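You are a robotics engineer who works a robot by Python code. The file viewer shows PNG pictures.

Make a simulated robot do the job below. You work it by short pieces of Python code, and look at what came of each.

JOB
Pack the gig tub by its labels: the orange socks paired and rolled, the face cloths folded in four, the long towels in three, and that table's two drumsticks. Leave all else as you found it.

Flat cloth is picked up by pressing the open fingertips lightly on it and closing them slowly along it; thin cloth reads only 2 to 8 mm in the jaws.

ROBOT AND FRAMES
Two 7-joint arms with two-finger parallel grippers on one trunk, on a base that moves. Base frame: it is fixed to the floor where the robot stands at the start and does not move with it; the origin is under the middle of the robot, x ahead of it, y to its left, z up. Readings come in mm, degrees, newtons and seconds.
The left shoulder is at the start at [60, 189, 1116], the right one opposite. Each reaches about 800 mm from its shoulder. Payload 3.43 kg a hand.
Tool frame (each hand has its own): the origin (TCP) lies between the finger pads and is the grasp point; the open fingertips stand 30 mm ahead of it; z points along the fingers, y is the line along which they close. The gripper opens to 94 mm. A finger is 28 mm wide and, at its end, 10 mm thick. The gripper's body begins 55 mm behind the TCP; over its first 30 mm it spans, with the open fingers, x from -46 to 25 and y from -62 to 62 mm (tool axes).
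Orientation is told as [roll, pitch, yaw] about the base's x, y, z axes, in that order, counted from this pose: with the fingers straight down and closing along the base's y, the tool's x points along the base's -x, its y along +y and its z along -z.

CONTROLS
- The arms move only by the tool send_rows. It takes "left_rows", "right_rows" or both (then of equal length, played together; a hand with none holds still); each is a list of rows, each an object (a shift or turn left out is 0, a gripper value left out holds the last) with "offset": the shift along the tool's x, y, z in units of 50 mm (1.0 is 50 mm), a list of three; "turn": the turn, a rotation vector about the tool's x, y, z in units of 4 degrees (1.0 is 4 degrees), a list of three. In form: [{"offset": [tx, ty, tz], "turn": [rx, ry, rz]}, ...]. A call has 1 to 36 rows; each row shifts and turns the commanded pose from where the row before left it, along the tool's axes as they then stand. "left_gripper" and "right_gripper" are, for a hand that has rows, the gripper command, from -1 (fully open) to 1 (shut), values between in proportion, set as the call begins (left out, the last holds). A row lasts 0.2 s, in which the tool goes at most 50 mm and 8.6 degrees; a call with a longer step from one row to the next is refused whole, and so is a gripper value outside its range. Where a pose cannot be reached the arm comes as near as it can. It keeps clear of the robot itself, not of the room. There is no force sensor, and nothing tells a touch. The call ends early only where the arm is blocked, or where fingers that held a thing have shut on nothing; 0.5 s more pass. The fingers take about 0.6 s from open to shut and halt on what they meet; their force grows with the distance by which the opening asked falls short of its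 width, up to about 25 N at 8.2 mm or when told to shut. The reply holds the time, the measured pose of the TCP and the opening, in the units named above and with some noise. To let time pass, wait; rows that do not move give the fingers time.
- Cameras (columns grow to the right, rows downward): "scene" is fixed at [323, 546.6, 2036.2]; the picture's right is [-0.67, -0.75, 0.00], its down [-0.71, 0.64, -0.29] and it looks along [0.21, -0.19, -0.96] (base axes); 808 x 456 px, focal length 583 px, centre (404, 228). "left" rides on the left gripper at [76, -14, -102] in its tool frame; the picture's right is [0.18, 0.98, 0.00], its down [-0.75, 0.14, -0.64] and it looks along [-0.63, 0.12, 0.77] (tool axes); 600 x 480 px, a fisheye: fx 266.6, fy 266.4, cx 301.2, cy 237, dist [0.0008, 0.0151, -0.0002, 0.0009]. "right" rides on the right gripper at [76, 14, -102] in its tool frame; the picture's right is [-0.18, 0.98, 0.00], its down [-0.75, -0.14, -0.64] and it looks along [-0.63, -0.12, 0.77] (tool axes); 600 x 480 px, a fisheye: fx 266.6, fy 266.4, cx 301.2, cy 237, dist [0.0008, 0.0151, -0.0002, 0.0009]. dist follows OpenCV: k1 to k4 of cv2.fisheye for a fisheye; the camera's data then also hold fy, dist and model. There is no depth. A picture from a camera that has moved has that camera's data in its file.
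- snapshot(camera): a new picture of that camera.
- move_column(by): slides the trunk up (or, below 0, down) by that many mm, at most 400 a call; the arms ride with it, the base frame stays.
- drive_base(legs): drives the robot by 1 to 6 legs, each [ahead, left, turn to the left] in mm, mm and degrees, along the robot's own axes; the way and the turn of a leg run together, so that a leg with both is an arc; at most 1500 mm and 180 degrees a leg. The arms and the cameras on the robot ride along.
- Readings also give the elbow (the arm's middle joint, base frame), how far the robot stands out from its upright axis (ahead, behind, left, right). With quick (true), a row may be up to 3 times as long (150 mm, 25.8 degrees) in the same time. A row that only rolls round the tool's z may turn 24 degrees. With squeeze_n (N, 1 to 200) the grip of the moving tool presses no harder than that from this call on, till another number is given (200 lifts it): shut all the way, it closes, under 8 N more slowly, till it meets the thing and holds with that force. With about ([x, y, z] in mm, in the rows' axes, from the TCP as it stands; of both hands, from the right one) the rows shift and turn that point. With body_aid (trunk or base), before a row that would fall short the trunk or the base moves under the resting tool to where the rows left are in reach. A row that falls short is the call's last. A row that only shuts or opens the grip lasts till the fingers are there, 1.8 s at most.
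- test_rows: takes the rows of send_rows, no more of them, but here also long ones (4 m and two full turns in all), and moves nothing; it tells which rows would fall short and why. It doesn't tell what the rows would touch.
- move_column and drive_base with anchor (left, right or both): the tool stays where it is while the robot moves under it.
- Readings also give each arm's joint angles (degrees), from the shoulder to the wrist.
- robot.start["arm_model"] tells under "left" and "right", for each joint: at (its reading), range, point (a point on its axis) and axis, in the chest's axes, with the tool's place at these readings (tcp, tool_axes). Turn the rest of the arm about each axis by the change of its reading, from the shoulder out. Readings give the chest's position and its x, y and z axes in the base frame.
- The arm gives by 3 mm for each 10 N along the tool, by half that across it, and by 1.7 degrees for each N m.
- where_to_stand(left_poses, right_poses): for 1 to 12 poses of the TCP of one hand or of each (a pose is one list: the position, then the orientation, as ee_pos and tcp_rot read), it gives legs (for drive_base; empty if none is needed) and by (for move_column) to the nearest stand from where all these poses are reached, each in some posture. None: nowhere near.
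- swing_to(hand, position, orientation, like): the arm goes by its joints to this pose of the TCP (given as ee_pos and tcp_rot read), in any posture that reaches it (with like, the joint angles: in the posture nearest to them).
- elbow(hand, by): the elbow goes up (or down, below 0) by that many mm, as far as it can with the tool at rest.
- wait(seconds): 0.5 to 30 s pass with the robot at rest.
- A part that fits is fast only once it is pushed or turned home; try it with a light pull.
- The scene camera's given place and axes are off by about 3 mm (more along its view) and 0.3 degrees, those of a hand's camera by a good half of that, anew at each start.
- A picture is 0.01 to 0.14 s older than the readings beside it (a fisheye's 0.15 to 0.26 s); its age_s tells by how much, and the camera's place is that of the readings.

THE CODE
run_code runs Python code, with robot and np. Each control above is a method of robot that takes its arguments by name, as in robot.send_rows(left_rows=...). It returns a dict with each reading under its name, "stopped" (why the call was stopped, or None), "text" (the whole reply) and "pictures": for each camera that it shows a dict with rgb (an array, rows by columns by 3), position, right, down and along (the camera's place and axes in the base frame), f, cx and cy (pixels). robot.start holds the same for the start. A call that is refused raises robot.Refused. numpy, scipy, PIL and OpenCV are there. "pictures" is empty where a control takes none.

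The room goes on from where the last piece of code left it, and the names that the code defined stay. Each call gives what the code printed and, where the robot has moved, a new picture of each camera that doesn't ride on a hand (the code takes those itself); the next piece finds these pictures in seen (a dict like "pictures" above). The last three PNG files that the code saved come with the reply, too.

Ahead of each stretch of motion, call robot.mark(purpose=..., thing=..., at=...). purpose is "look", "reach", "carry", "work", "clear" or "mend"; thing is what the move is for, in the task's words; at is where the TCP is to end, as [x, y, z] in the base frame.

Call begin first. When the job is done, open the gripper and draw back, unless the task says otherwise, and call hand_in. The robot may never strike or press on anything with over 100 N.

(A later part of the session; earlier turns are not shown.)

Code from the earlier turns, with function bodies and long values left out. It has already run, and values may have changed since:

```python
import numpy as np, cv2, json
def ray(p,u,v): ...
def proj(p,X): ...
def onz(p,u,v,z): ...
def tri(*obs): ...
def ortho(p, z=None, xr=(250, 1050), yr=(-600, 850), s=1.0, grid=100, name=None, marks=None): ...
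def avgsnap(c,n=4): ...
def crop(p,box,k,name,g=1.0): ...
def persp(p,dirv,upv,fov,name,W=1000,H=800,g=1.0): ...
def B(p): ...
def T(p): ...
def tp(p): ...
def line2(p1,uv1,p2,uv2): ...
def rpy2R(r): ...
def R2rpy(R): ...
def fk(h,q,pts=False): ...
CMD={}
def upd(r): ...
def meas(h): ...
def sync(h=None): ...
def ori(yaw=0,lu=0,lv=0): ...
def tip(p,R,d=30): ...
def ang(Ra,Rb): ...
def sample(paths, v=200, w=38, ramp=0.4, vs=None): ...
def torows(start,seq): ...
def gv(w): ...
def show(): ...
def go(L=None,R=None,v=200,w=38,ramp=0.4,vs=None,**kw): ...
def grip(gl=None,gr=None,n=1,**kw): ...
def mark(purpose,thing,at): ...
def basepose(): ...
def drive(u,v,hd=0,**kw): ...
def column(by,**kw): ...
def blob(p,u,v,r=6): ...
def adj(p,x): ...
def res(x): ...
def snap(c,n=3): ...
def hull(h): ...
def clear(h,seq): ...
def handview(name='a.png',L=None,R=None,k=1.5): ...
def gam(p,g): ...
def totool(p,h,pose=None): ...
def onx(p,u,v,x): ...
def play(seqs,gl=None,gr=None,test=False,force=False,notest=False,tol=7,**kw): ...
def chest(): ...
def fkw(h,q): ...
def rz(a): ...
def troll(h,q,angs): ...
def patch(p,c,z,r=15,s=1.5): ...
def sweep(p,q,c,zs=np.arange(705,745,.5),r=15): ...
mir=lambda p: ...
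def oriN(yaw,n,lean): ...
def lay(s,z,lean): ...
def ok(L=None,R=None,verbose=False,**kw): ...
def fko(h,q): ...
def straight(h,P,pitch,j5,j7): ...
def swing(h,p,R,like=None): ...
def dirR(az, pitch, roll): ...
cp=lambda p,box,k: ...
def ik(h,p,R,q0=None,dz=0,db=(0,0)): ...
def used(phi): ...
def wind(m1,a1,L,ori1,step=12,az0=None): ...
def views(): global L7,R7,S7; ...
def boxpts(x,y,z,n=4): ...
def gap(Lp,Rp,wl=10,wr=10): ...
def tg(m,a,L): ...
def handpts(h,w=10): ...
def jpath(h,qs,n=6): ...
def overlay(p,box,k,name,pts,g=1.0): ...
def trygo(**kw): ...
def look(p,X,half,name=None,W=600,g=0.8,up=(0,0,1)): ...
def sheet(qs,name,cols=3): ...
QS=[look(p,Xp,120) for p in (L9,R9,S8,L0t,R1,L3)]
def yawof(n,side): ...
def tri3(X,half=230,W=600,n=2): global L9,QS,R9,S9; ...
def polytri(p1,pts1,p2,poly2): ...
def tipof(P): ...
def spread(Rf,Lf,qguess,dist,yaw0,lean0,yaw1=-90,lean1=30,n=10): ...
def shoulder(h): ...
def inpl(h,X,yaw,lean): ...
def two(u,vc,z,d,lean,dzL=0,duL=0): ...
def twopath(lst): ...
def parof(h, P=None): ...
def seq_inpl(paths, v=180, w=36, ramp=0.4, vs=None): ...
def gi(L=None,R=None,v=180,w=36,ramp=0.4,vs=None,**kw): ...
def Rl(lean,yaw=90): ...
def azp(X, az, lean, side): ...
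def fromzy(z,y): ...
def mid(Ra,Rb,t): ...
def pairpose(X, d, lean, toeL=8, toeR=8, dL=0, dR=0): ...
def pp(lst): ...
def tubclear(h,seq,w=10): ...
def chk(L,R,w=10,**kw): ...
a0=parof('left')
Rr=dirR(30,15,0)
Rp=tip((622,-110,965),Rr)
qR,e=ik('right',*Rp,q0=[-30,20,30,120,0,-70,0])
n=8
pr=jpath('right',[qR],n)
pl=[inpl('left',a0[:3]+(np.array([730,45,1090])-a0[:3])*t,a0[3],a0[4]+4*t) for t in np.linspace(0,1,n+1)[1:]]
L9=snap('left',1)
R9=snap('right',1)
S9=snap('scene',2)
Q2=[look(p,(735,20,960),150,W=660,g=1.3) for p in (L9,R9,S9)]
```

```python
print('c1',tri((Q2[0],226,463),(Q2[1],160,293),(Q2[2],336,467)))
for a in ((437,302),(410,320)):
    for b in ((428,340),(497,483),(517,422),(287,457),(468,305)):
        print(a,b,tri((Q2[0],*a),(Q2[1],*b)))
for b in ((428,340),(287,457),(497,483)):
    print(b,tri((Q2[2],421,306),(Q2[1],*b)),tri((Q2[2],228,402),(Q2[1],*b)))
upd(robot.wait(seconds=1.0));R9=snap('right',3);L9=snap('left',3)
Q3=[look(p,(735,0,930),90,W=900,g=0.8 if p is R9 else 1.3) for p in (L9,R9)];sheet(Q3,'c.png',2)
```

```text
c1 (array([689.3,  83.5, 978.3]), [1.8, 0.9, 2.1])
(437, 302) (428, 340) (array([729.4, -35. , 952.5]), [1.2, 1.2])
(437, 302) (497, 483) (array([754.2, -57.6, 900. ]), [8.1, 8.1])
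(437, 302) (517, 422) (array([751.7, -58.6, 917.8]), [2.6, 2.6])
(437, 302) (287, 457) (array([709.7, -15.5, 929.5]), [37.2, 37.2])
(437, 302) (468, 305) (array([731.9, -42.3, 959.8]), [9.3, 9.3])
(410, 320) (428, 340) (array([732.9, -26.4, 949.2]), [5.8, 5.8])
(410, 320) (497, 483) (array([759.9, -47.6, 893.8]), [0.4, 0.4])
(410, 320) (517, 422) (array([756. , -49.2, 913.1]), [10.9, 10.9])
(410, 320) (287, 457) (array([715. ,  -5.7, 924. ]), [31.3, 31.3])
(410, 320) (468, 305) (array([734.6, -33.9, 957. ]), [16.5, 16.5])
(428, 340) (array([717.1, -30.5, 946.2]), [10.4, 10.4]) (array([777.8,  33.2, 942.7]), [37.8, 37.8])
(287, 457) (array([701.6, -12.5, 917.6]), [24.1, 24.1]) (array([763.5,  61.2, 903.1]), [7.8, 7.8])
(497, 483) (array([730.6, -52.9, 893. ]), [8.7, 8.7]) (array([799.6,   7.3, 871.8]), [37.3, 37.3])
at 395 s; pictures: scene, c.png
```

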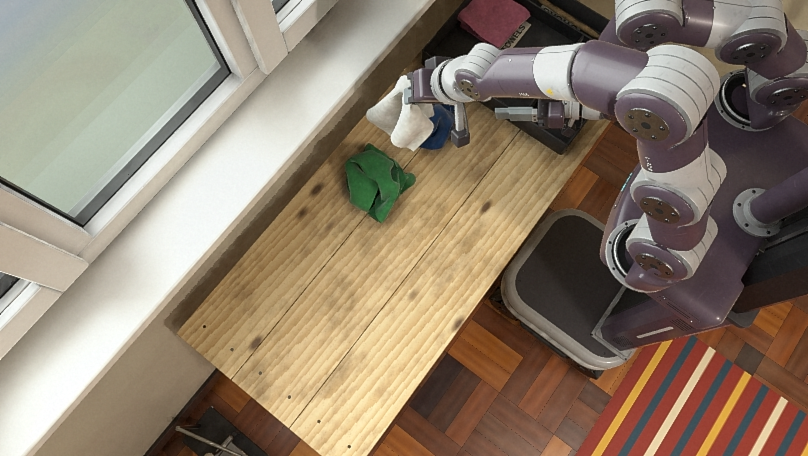

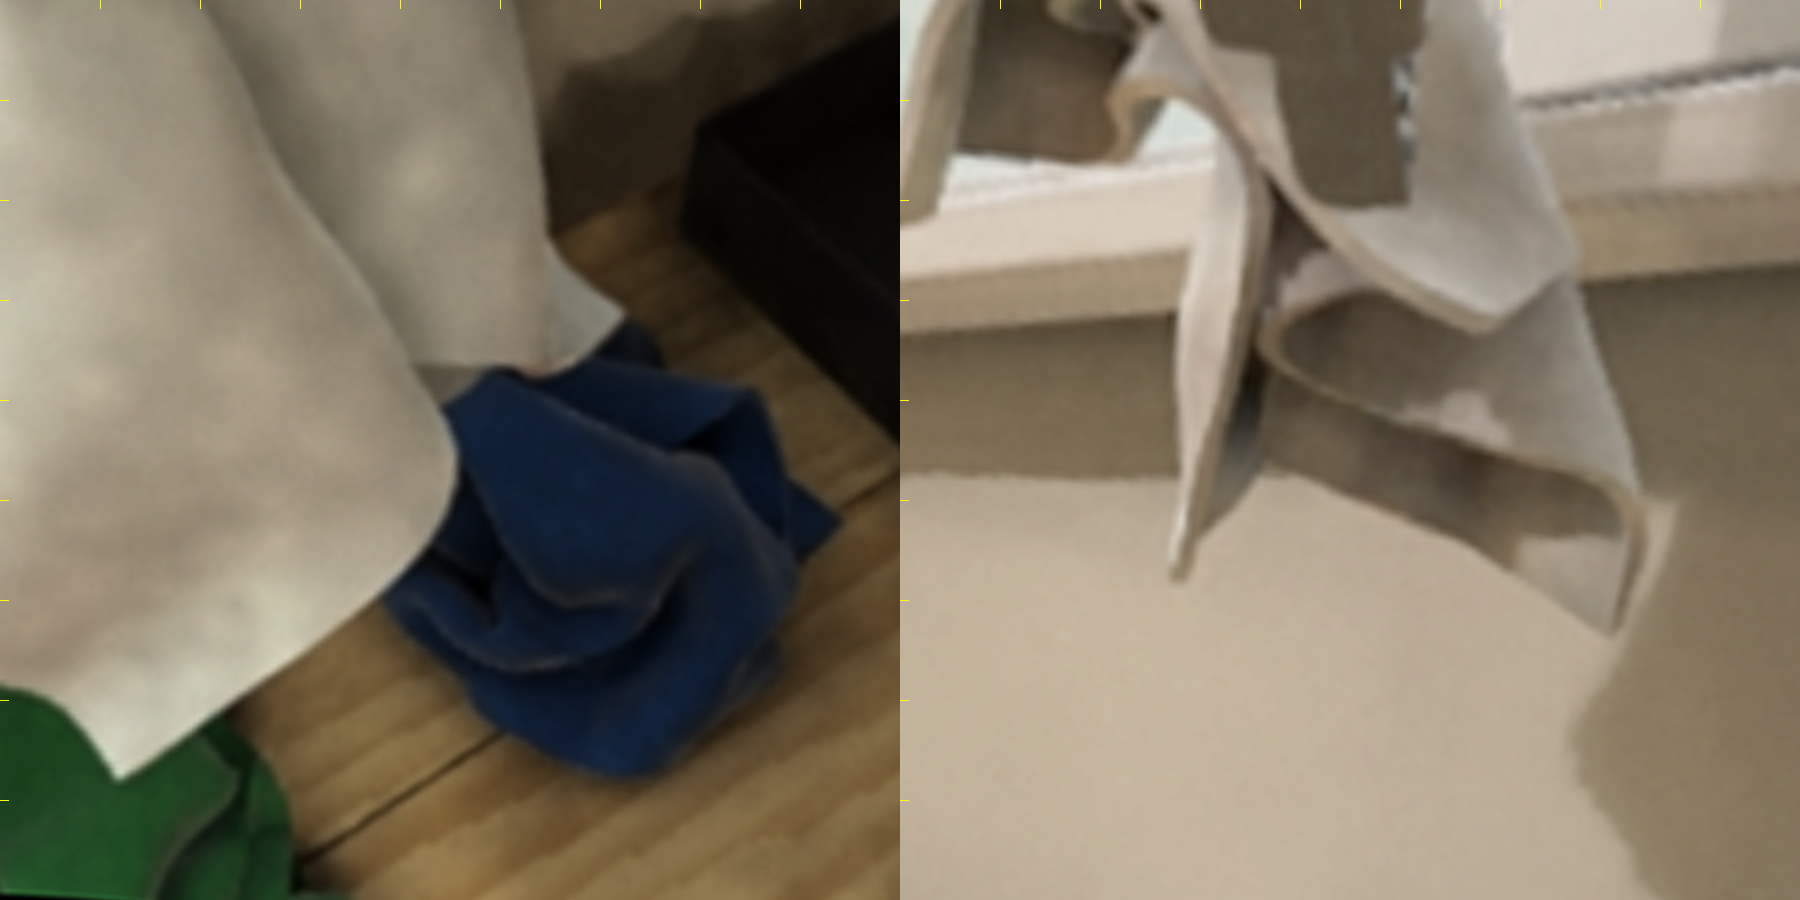

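```python
print(tri((Q3[0],626,315),(Q3[1],588,325)))
E1=polytri(Q3[0],[(600,295),(570,272),(550,240)],Q3[1],[(588,325),(630,295),(675,272),(660,220),(610,90)])
E2=polytri(Q3[0],[(595,348),(565,370),(540,376),(480,367),(420,365)],Q3[1],[(588,325),(520,300),(450,255),(390,190),(320,95),(260,0)])
```

```text
(array([728.7, -36.1, 953.1]), [0.9, 0.9])
(600, 295) (array([734.9, -34.8, 955. ]), [0.0, 0.0]) [602. 315.]
(570, 272) (array([741.7, -32.5, 956.7]), [0.0, 0.0]) [610. 310.]
(550, 240) (array([748.5, -32.5, 959.6]), [0.0, 0.0]) [626. 298.]
(595, 348) (array([724.4, -25.5, 956.7]), [0.0, 0.0]) [530. 304.]
(565, 370) (array([719.1, -13.9, 964.6]), [0.0, 0.0]) [463. 263.]
(540, 376) (array([715.4,  -5.2, 973.9]), [0.0, 0.0]) [413. 215.]
(480, 367) (array([710.2,  11.2, 995.3]), [0.2, 0.2]) [329. 107.]
(420, 365) (array([716. ,  17.6, 996.5]), [1.7, 1.7]) [329. 107.]
at 395 s; pictures: none, as the robot has not moved
```

```python
def fromzx(z,x):
    z=np.array(z,float);z/=np.linalg.norm(z);x=np.array(x,float);x-=z*(x@z);x/=np.linalg.norm(x);return np.c_[x,np.cross(z,x),z]
up=np.array([0,0,125.]);c2=np.array([729,-36,953.])+up
Rc=fromzx((0.55,0.76,0.36),(0.85,-0.5,-0.1));print(Rc.round(2))
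bis=np.array([0.41,0.73,0.54]);Xg=c2+bis*24
pre=tip(Xg-Rc[:,2]*70,Rc);fin=tip(Xg,Rc)
Lp=(CMD['left'][0]+up,CMD['left'][1])
print(ik('right',*pre),ik('right',*fin),ik('left',*Lp),gap(Lp,fin,5,36))
go(L=[Lp],R=[pre],v=150,test=True);
```

```text
[[ 0.83  0.1   0.55]
 [-0.54  0.36  0.76]
 [-0.12 -0.93  0.36]]
(array([ -17.,   59.,   18.,   99.,  -37., -107.,  -80.]), 0.0) (array([-23.,  62.,  10.,  93., -30., -97., -74.]), 0.0) (array([  2.,  19., -12., 102.,  -0.,  40., -47.]), 0.0) 102
left rows 14 clear sill,table (159, 409)
right rows 14 clear sill,table (135, 174)
every row is in reach
at 395 s; pictures: scene
```

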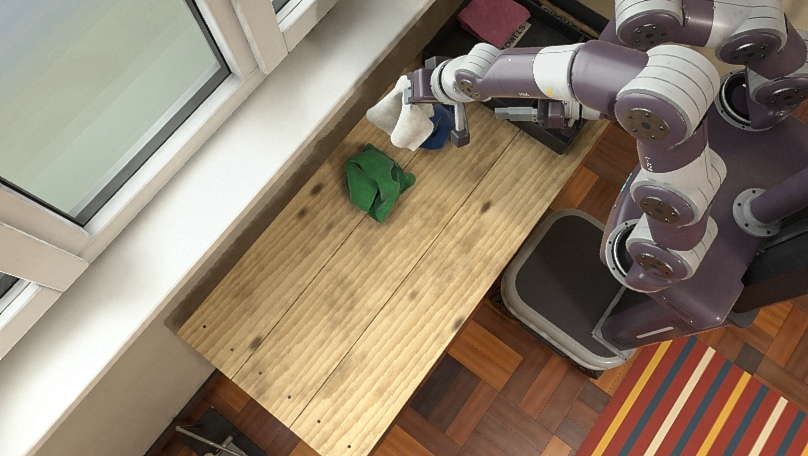

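```python
mark('reach','face cloths',fin[0])
go(L=[Lp],R=[pre],v=150,gr=36)
upd(robot.wait(seconds=1.0));show()
L9=snap('left',1);R9=snap('right',1);handview('a.png',L9,R9)
Q3=[look(p,c2,80,W=800,g=0.8 if p is R9 else 1.3) for p in (L9,R9)];sheet(Q3,'c.png',2)
```

```text
left [ 714.8   43.8 1240.6] z [ 0.53  0.02 -0.85] y [0.6  0.7  0.39] w 4.4 err [ 0.7 -0.6  0.2] 0.2 q [2.0, 18.0, -11.0, 103.0, -0.0, 39.0, -47.0]
right [ 684.1  -93.3 1054.5] z [0.55 0.75 0.36] y [ 0.11  0.36 -0.93] w 35.8 err [ 0.   0.8 -0.6] 0.2 q [-17.0, 59.0, 18.0, 99.0, -36.0, -108.0, -80.0]
base [ 173. -159.] -0.4 chest z 1167.0 t 399.7
at 401 s; pictures: scene, a.png, c.png
```

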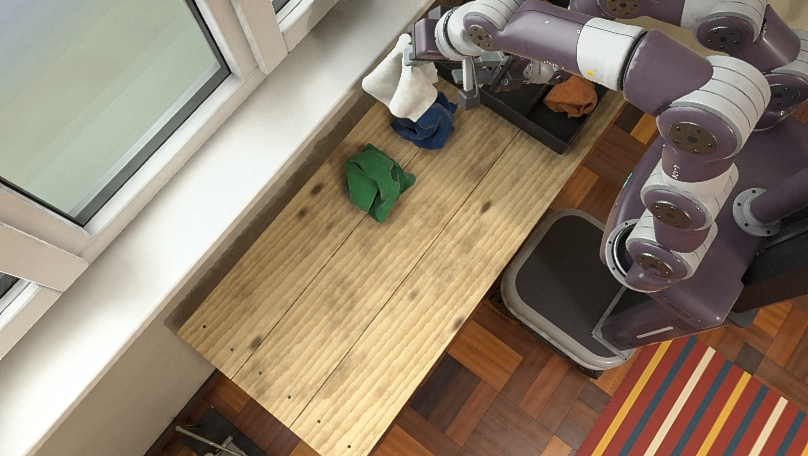

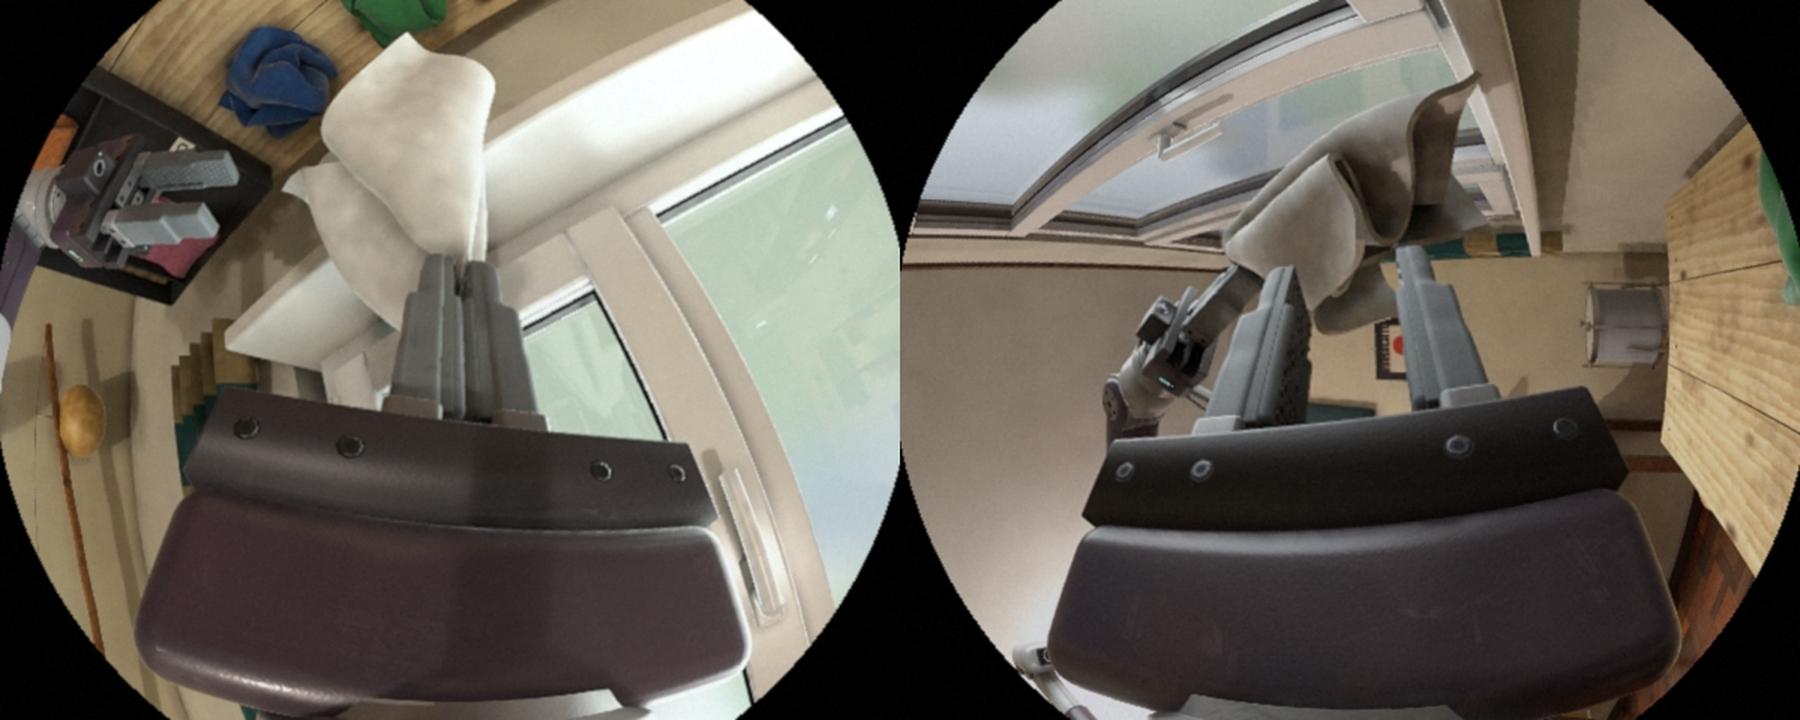

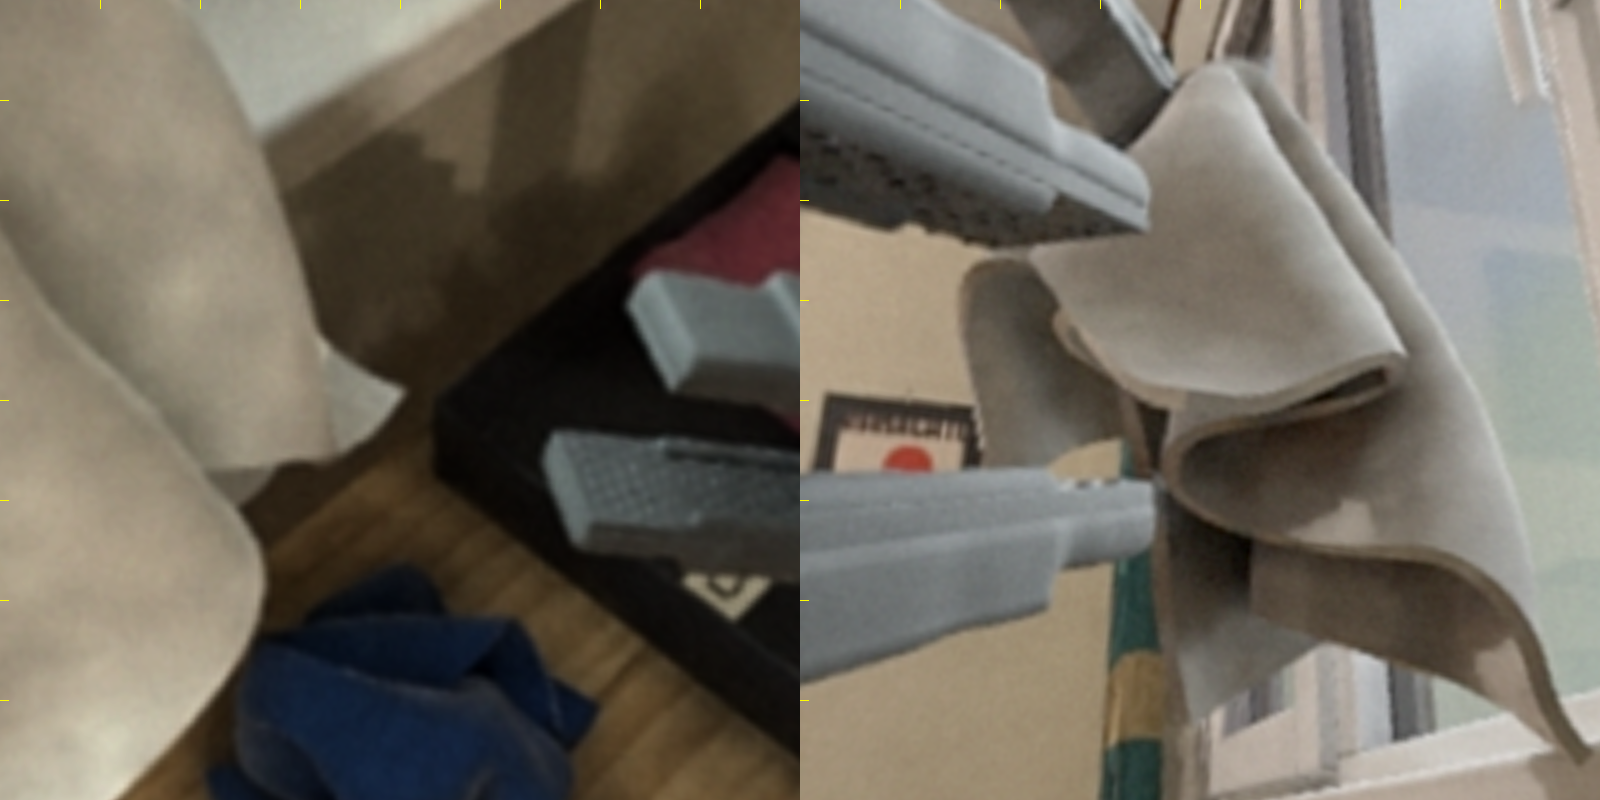

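```python
print(tri((Q3[0],405,388),(Q3[1],385,395)))
# earlier right view, rebuilt from its stored pose
Rold=look(dict(R9,position=np.array([0,0,0.])),(1,0,0),90) if False else None
pR,RmR=fin
def tl_(X): return (RmR.T@(np.array(X)-pR)).round()
print('corner',tl_(tri((Q3[0],405,388),(Q3[1],385,395))[0]))
for px in ((600,357),(590,385),(480,415),(400,440),(372,470)):
    o,d=ray(Q3[1],*px)
    print(px,[tl_(o+d*s) for s in (190,210,230,250)])
```

```text
(array([ 727.3,  -36.1, 1080.3]), [1.9, 1.9])
corner [1. 2. 7.]
(600, 357) [array([42., -2., 12.]), array([38., -4., 32.]), array([35., -6., 51.]), array([31., -7., 71.])]
(590, 385) [array([40.,  3., 12.]), array([36.,  2., 32.]), array([32.,  1., 51.]), array([28., -1., 71.])]
(480, 415) [array([19.,  8.,  7.]), array([13.,  8., 26.]), array([ 7.,  7., 45.]), array([ 1.,  6., 65.])]
(400, 440) [array([ 5., 13.,  2.]), array([-3., 12., 21.]), array([-11.,  12.,  39.]), array([-18.,  12.,  58.])]
(372, 470) [array([-1., 18., -0.]), array([-9., 19., 18.]), array([-17.,  19.,  37.]), array([-25.,  19.,  55.])]
at 401 s; pictures: none, as the robot has not moved
```

```python
Ro=dict(Q2[1]);Ro['position']=Ro['position']+up
X=tri((Q3[1],372,470),(Ro,330,345));print(X,tl_(X[0]))
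E=polytri(Q3[1],[(560,395),(480,415),(410,435)],Ro,[(465,305),(420,305),(380,312),(350,322),(330,345)])
print([tl_(x) for x in E])
```

```text
(array([ 732.3,   16.4, 1080.2]), [2.7, 2.7]) [-23.  22.  49.]
(560, 395) (array([ 776.6,   -3.4, 1099.1]), [0.1, 0.1]) [421. 305.]
(480, 415) (array([ 757.9,    3.9, 1095. ]), [0.0, 0.0]) [387. 311.]
(410, 435) (array([ 740.9,    7.9, 1089.7]), [0.0, 0.0]) [359. 319.]
[array([22.,  2., 65.]), array([ 3.,  6., 59.]), array([-12.,  11.,  51.])]
at 401 s; pictures: none, as the robot has not moved
```

```python
go(R=[tip(Xg+Rc[:,2]*2+Rc[:,1]*1,Rc)],v=80)
R9=snap('right',1);Qa=look(R9,c2,60,W=800,g=0.8)
grip(gr=0,squeeze_n=25);upd(robot.wait(seconds=0.5));show()
R9=snap('right',1);sheet([Qa,look(R9,c2,60,W=800,g=0.8)],'c.png',2)
print(parof('left'),parof('right'))
```

```text
left [ 714.8   44.  1240.5] z [ 0.53  0.02 -0.85] y [0.6  0.7  0.39] w 4.4 err [ 0.7 -0.4  0.1] 0.2 q [2.0, 18.0, -11.0, 103.0, -0.0, 39.0, -47.0]
right [ 723.9  -38.8 1079.9] z [0.55 0.75 0.36] y [ 0.11  0.36 -0.93] w 3.1 err [ 0.3  0.5 -0.1] 0.2 q [-23.0, 60.0, 13.0, 91.0, -29.0, -97.0, -74.0]
base [ 173. -159.] -0.4 chest z 1167.0 t 404.0
[ 730.           45.         1215.          -44.929145     32.08770079] [ 740.03926028  -16.60438612 1090.75060245  106.77341104  112.36822853]
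at 405 s; pictures: scene, c.png
```

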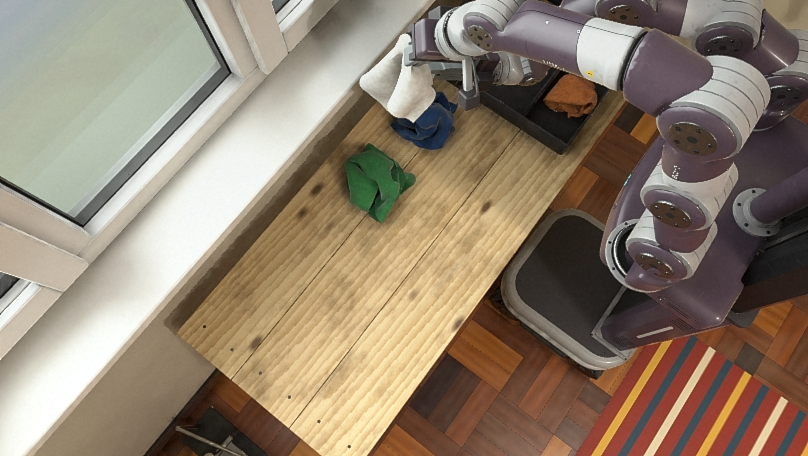

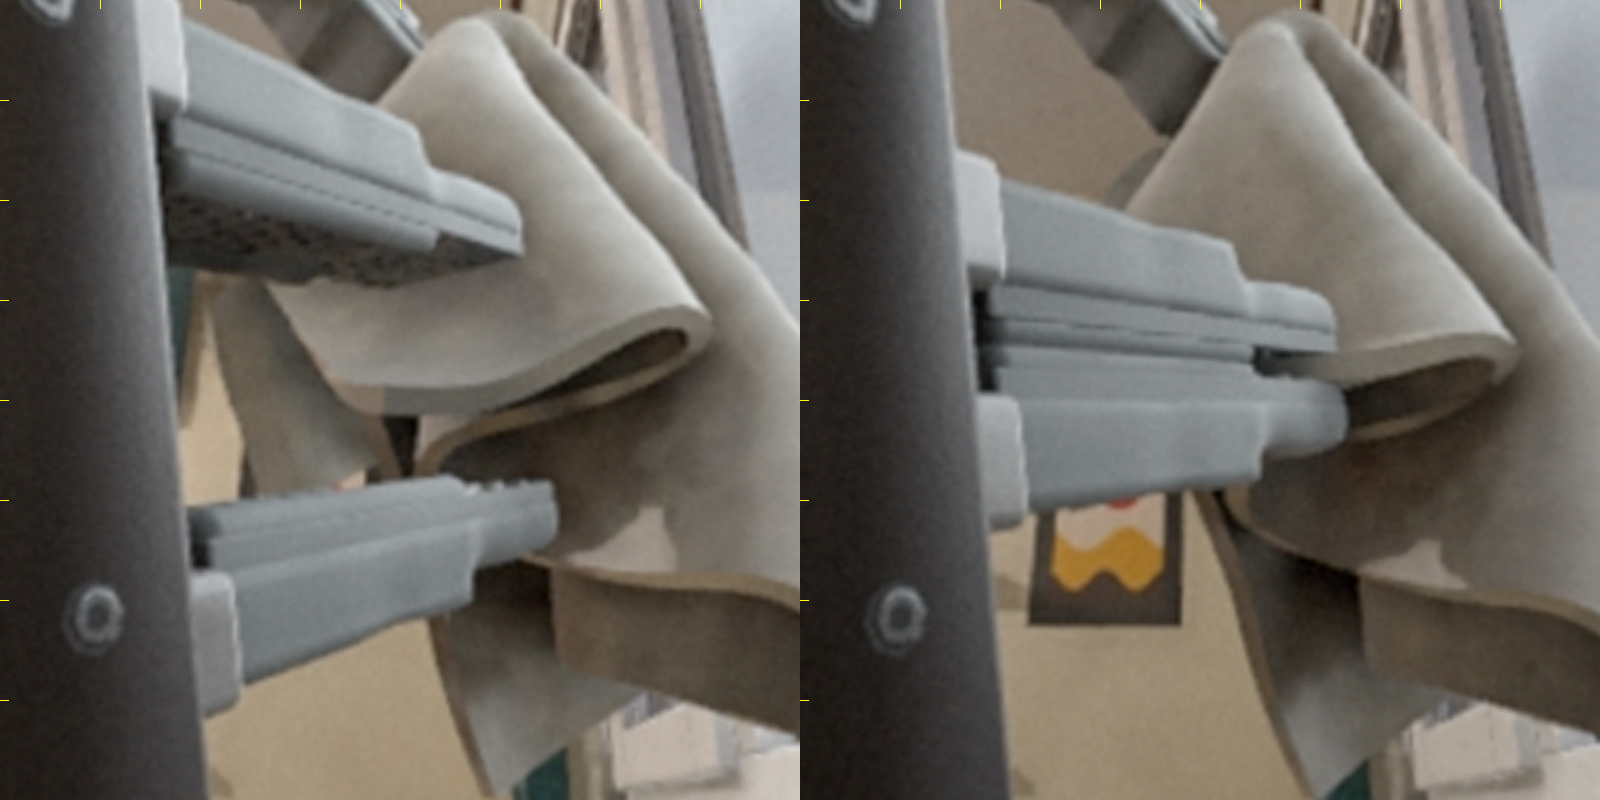

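```python
s1L=[(742,85,1130,-45,35)];s1R=[(738,-45,1140,100,78)]
sq=seq_inpl({'left':s1L,'right':s1R},v=120);print([(gap(a,b,5,5),np.linalg.norm(tipof(a)-tipof(b)).round()) for a,b in zip(sq['left'],sq['right'])])
s2L=[(690,105,1085,-35,44),(610,70,985,-20,60),(590,0,935,-8,72)];s2R=[(735,-70,1165,95,60),(730,-95,1182,92,42),(728,-100,1185,90,35)]
gi(L=s1L+s2L,R=s1R+s2R,v=170,test=True);
```

```text
[(107, np.float64(135.0)), (93, np.float64(123.0)), (80, np.float64(114.0)), (78, np.float64(112.0)), (81, np.float64(118.0)), (77, np.float64(127.0)), (76, np.float64(130.0))]
gap 64
left rows 18 clear sill,table (171, 155)
right rows 18 clear sill,table (100, 255)
left hand would fall short: row 17, 18 (row 17: the arm would meet the robot's body; short by 11.0 mm and 3.0 degrees; the last pose is in reach with the trunk moved by 50.0 mm; with body_aid the robot looks for a place from which the rows are in reach)
at 405 s; pictures: scene
```

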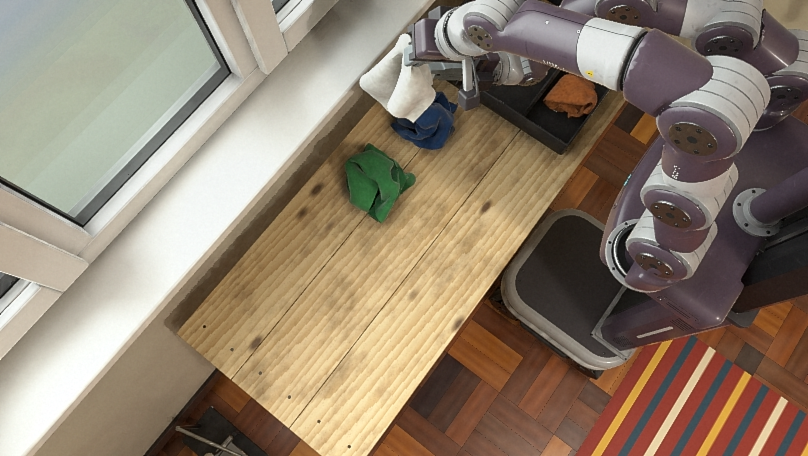

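```python
s2L=[(700,110,1085,-35,44),(645,85,995,-20,58),(628,25,948,-8,68)];s2R=[(738,-72,1165,95,60),(742,-98,1182,92,42),(745,-105,1185,90,35)]
gi(L=s1L+s2L,R=s1R+s2R,v=170,test=True)
mark('work','face cloths',(728,-113,1210))
gi(L=s1L,R=s1R,v=130)
grip(gl=36)
mark('reach','face cloths',(600,25,960))
try: gi(L=s2L,R=s2R,v=170)
except Exception as e: print(e)
upd(robot.wait(seconds=2.0));show()
tri3((750,-105,990),half=230,n=1)
```

```text
gap 62
left rows 16 clear sill,table (170, 178)
right rows 16 clear sill,table (100, 256)
every row is in reach
left [600.6  25.2 959.3] z [ 0.93 -0.   -0.38] y [0.06 0.99 0.13] w 36.4 err [0.4 0.1 0.1] 0.3 q [-0.0, 32.0, 46.0, 125.0, 0.0, -91.0, -8.0]
right [ 729.2 -111.7 1209.1] z [ 0.52  0.24 -0.82] y [-0.85  0.07 -0.52] w 3.0 err [-0.3  0.6 -0.5] 0.3 q [-26.0, 30.0, -11.0, 92.0, -1.0, 33.0, -64.0]
base [ 173. -159.] -0.4 chest z 1166.9 t 413.7
at 416 s; pictures: scene, b.png, a.png
```

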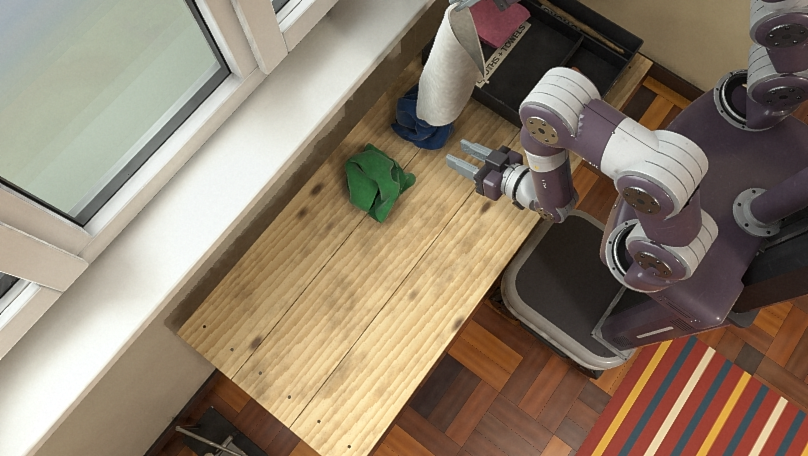

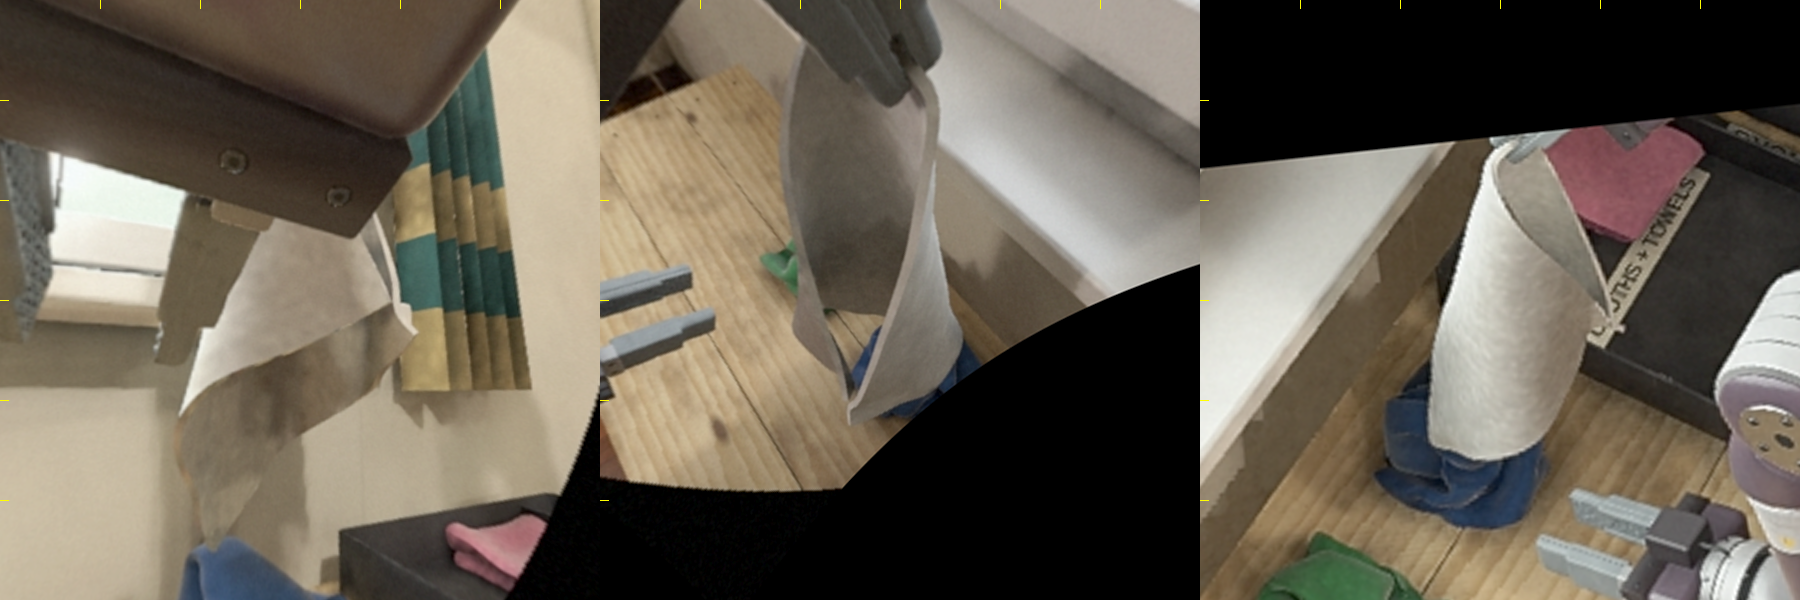

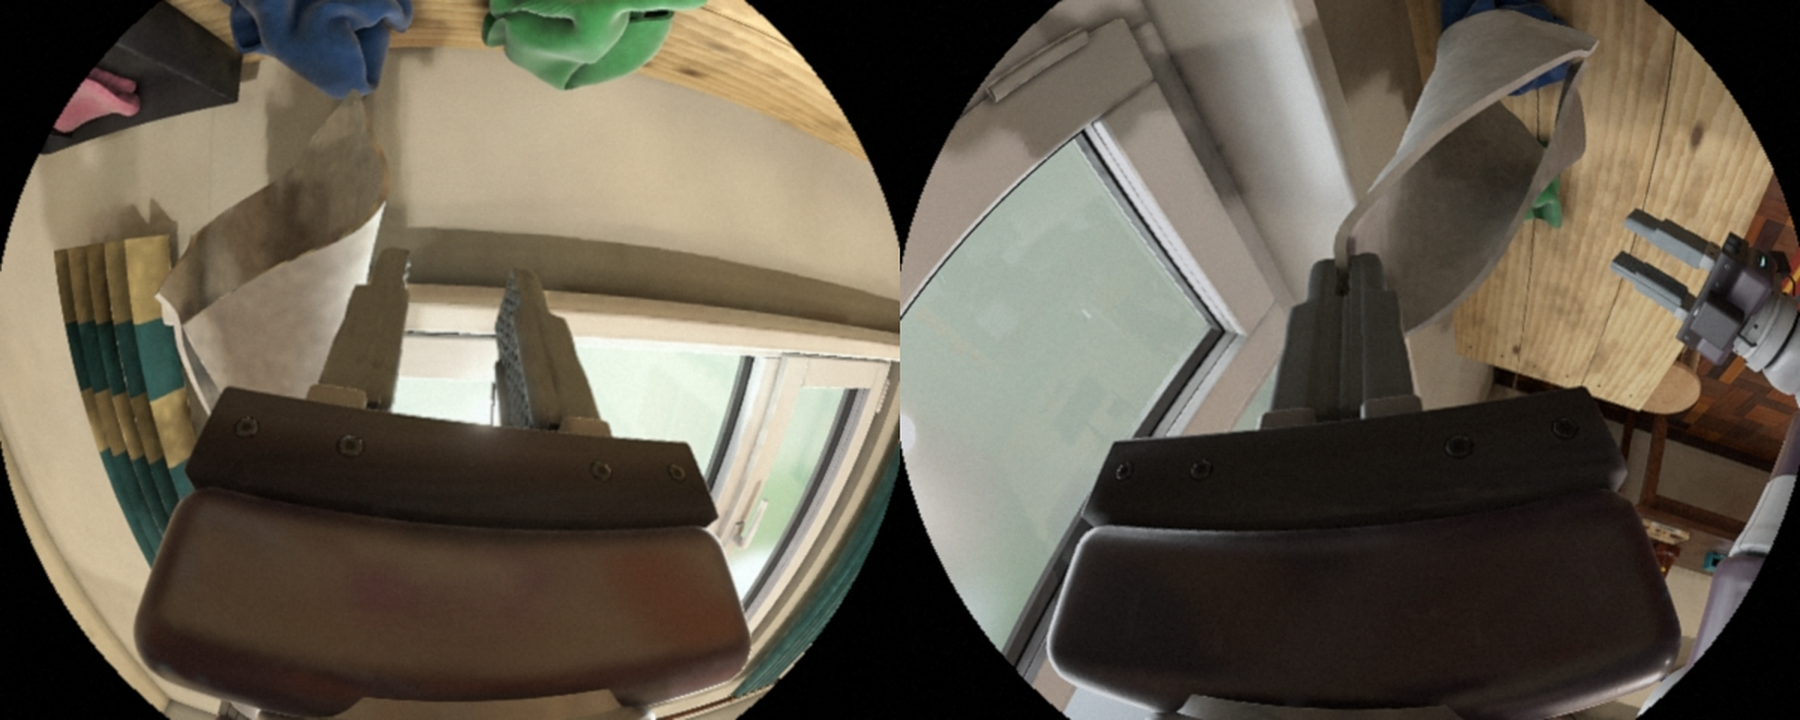

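```python
upd(robot.wait(seconds=1.0))
L9=snap('left',2);R9=snap('right',2);S9=snap('scene',3)
X=tri((QS[0],417,332),(QS[1],250,422),(QS[2],424,330));print(X)
Q2=[look(p,X[0]+np.array([15,15,0]),80,W=660,g=0.9) for p in (L9,R9,S9)];sheet(Q2,'c.png')
print('C',tri((QS[0],215,550),(QS[2],255,440)))
```

```text
(array([ 666.3, -147.6,  956.8]), [2.9, 2.8, 3.7])
C (array([767. , -54.3, 820.9]), [3.6, 3.6])
at 419 s; pictures: scene, c.png
```

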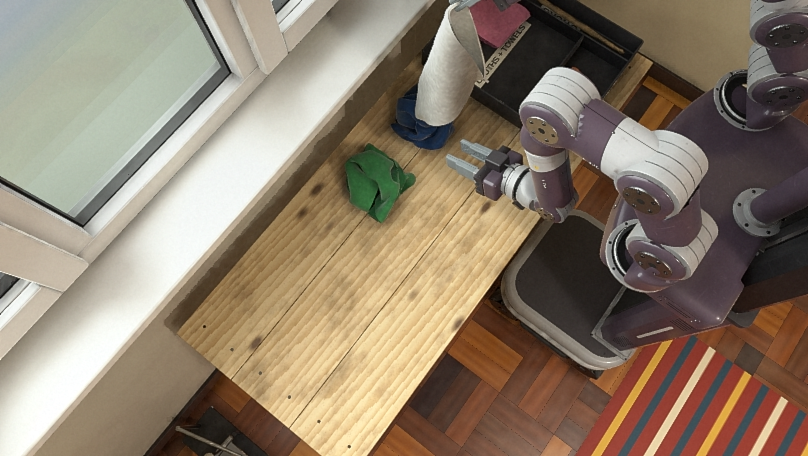

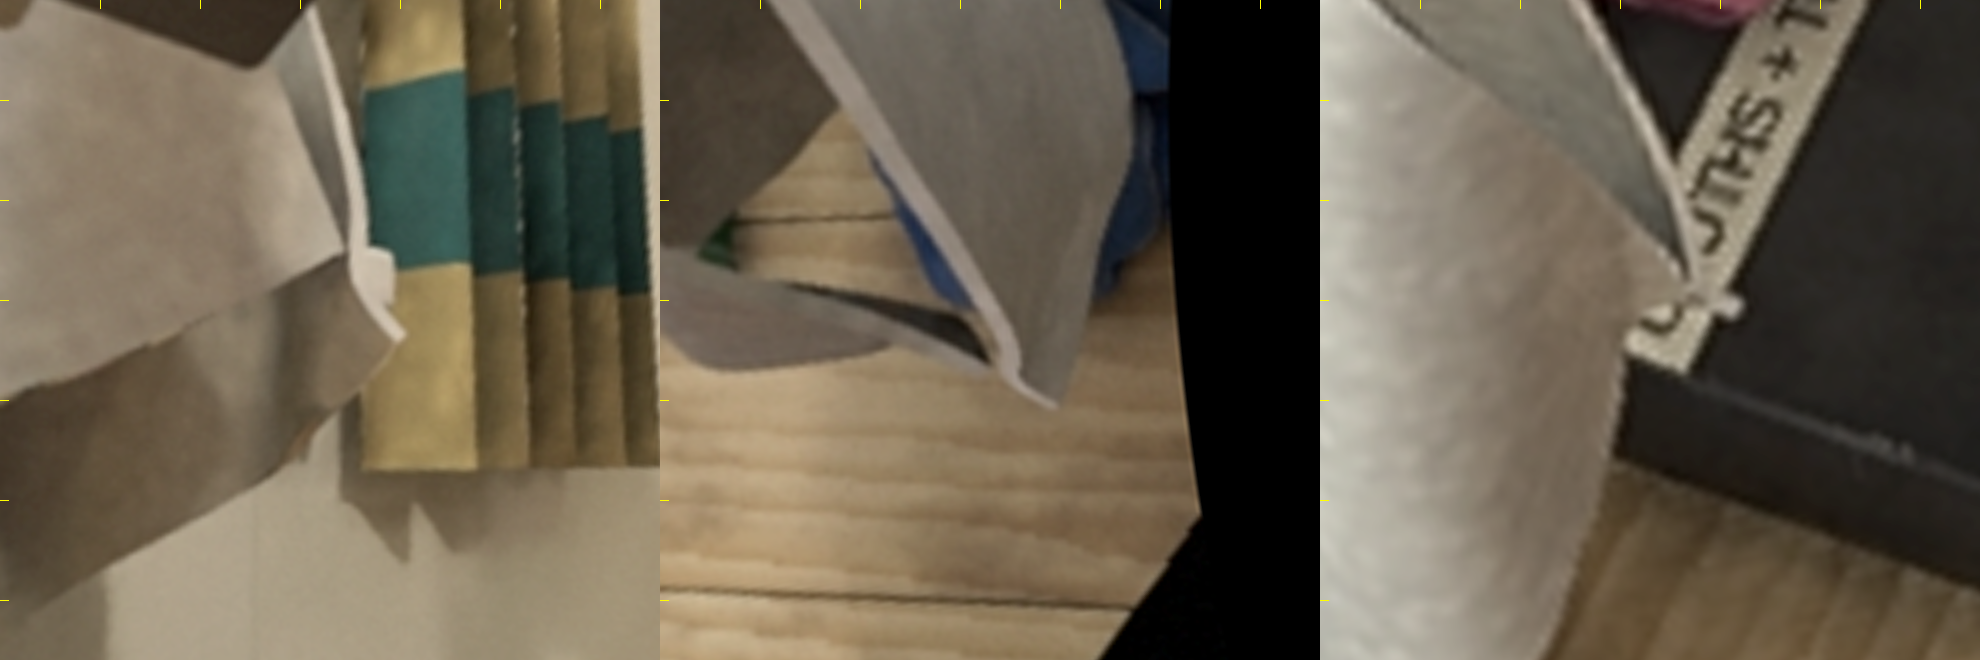

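```python
mark('work','face cloths',(730,-122,1212))
gi(R=[(745,-115,1185,-20,30)],w=38)
upd(robot.wait(seconds=2.5));show()
tri3((750,-70,990),half=200,n=1)
```

```text
left [600.6  25.2 959.3] z [ 0.93 -0.   -0.38] y [0.06 0.99 0.13] w 36.4 err [0.4 0.1 0.1] 0.3 q [-0.0, 32.0, 46.0, 125.0, 0.0, -91.0, -8.0]
right [ 730.6 -120.1 1210.3] z [ 0.46  0.21 -0.86] y [0.25 0.9  0.35] w 3.0 err [-0.7  1.1 -0.7] 0.3 q [-25.0, 32.0, -10.0, 86.0, -0.0, 42.0, 45.0]
base [ 173. -159.] -0.4 chest z 1166.9 t 426.3
at 429 s; pictures: scene, b.png, a.png
```

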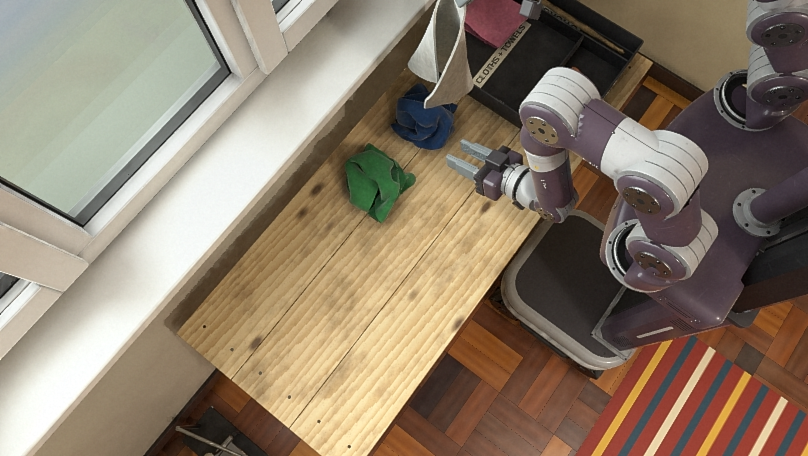

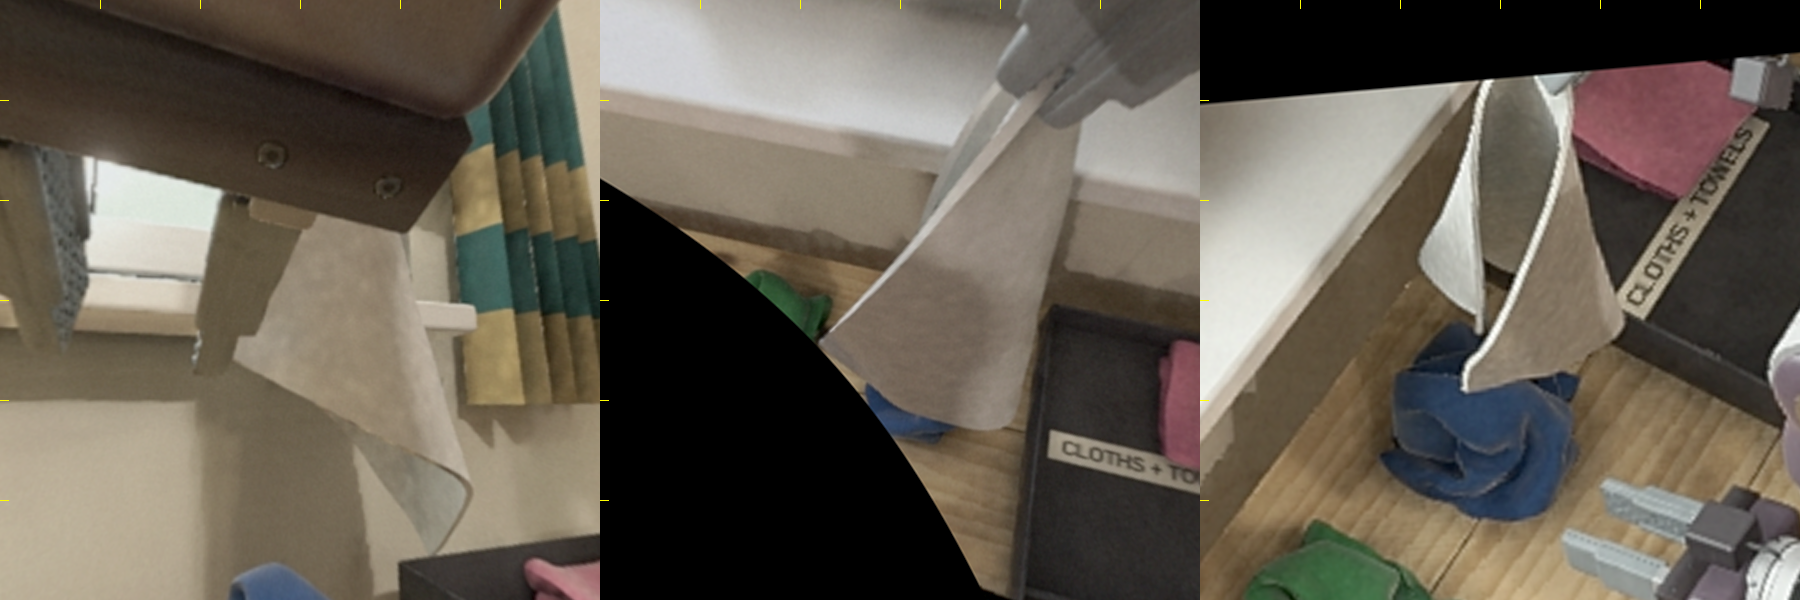

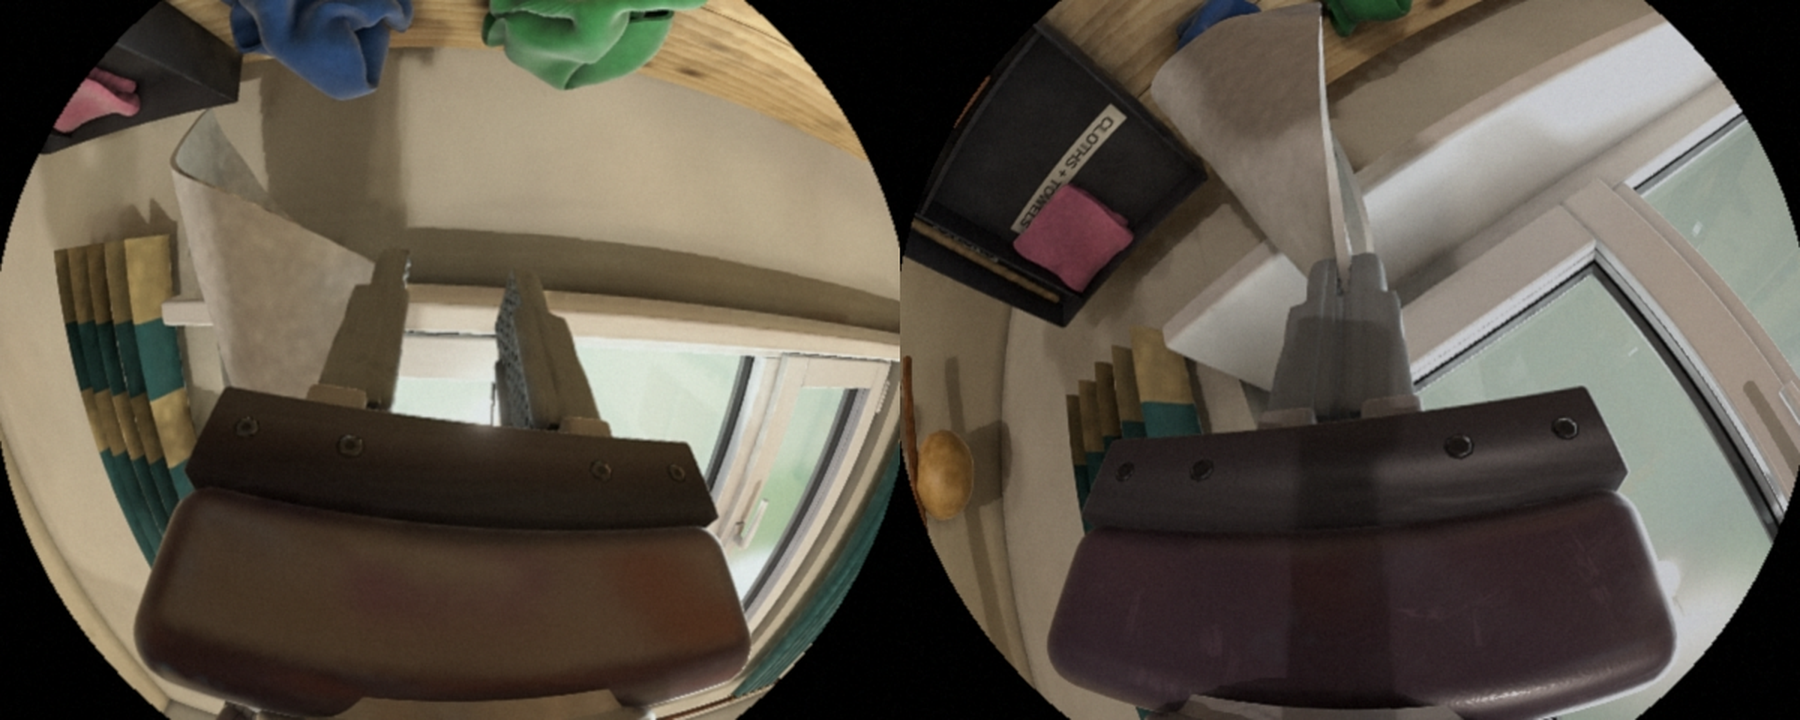

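```python
upd(robot.wait(seconds=1.0))
L9=snap('left',2);R9=snap('right',2);S9=snap('scene',3)
X=tri((QS[0],233,358),(QS[2],266,390));print(X)
print('B?',onz(QS[2],280,330,960))
Q2=[look(p,X[0]+np.array([0,-25,10]),80,W=660,g=0.9) for p in (L9,R9,S9)];sheet(Q2,'c.png')
```

```text
(array([745.5, -22.5, 948.7]), [3.2, 3.2])
B? [758.71220487 -58.18651206 960.        ]
at 434 s; pictures: scene, c.png
```

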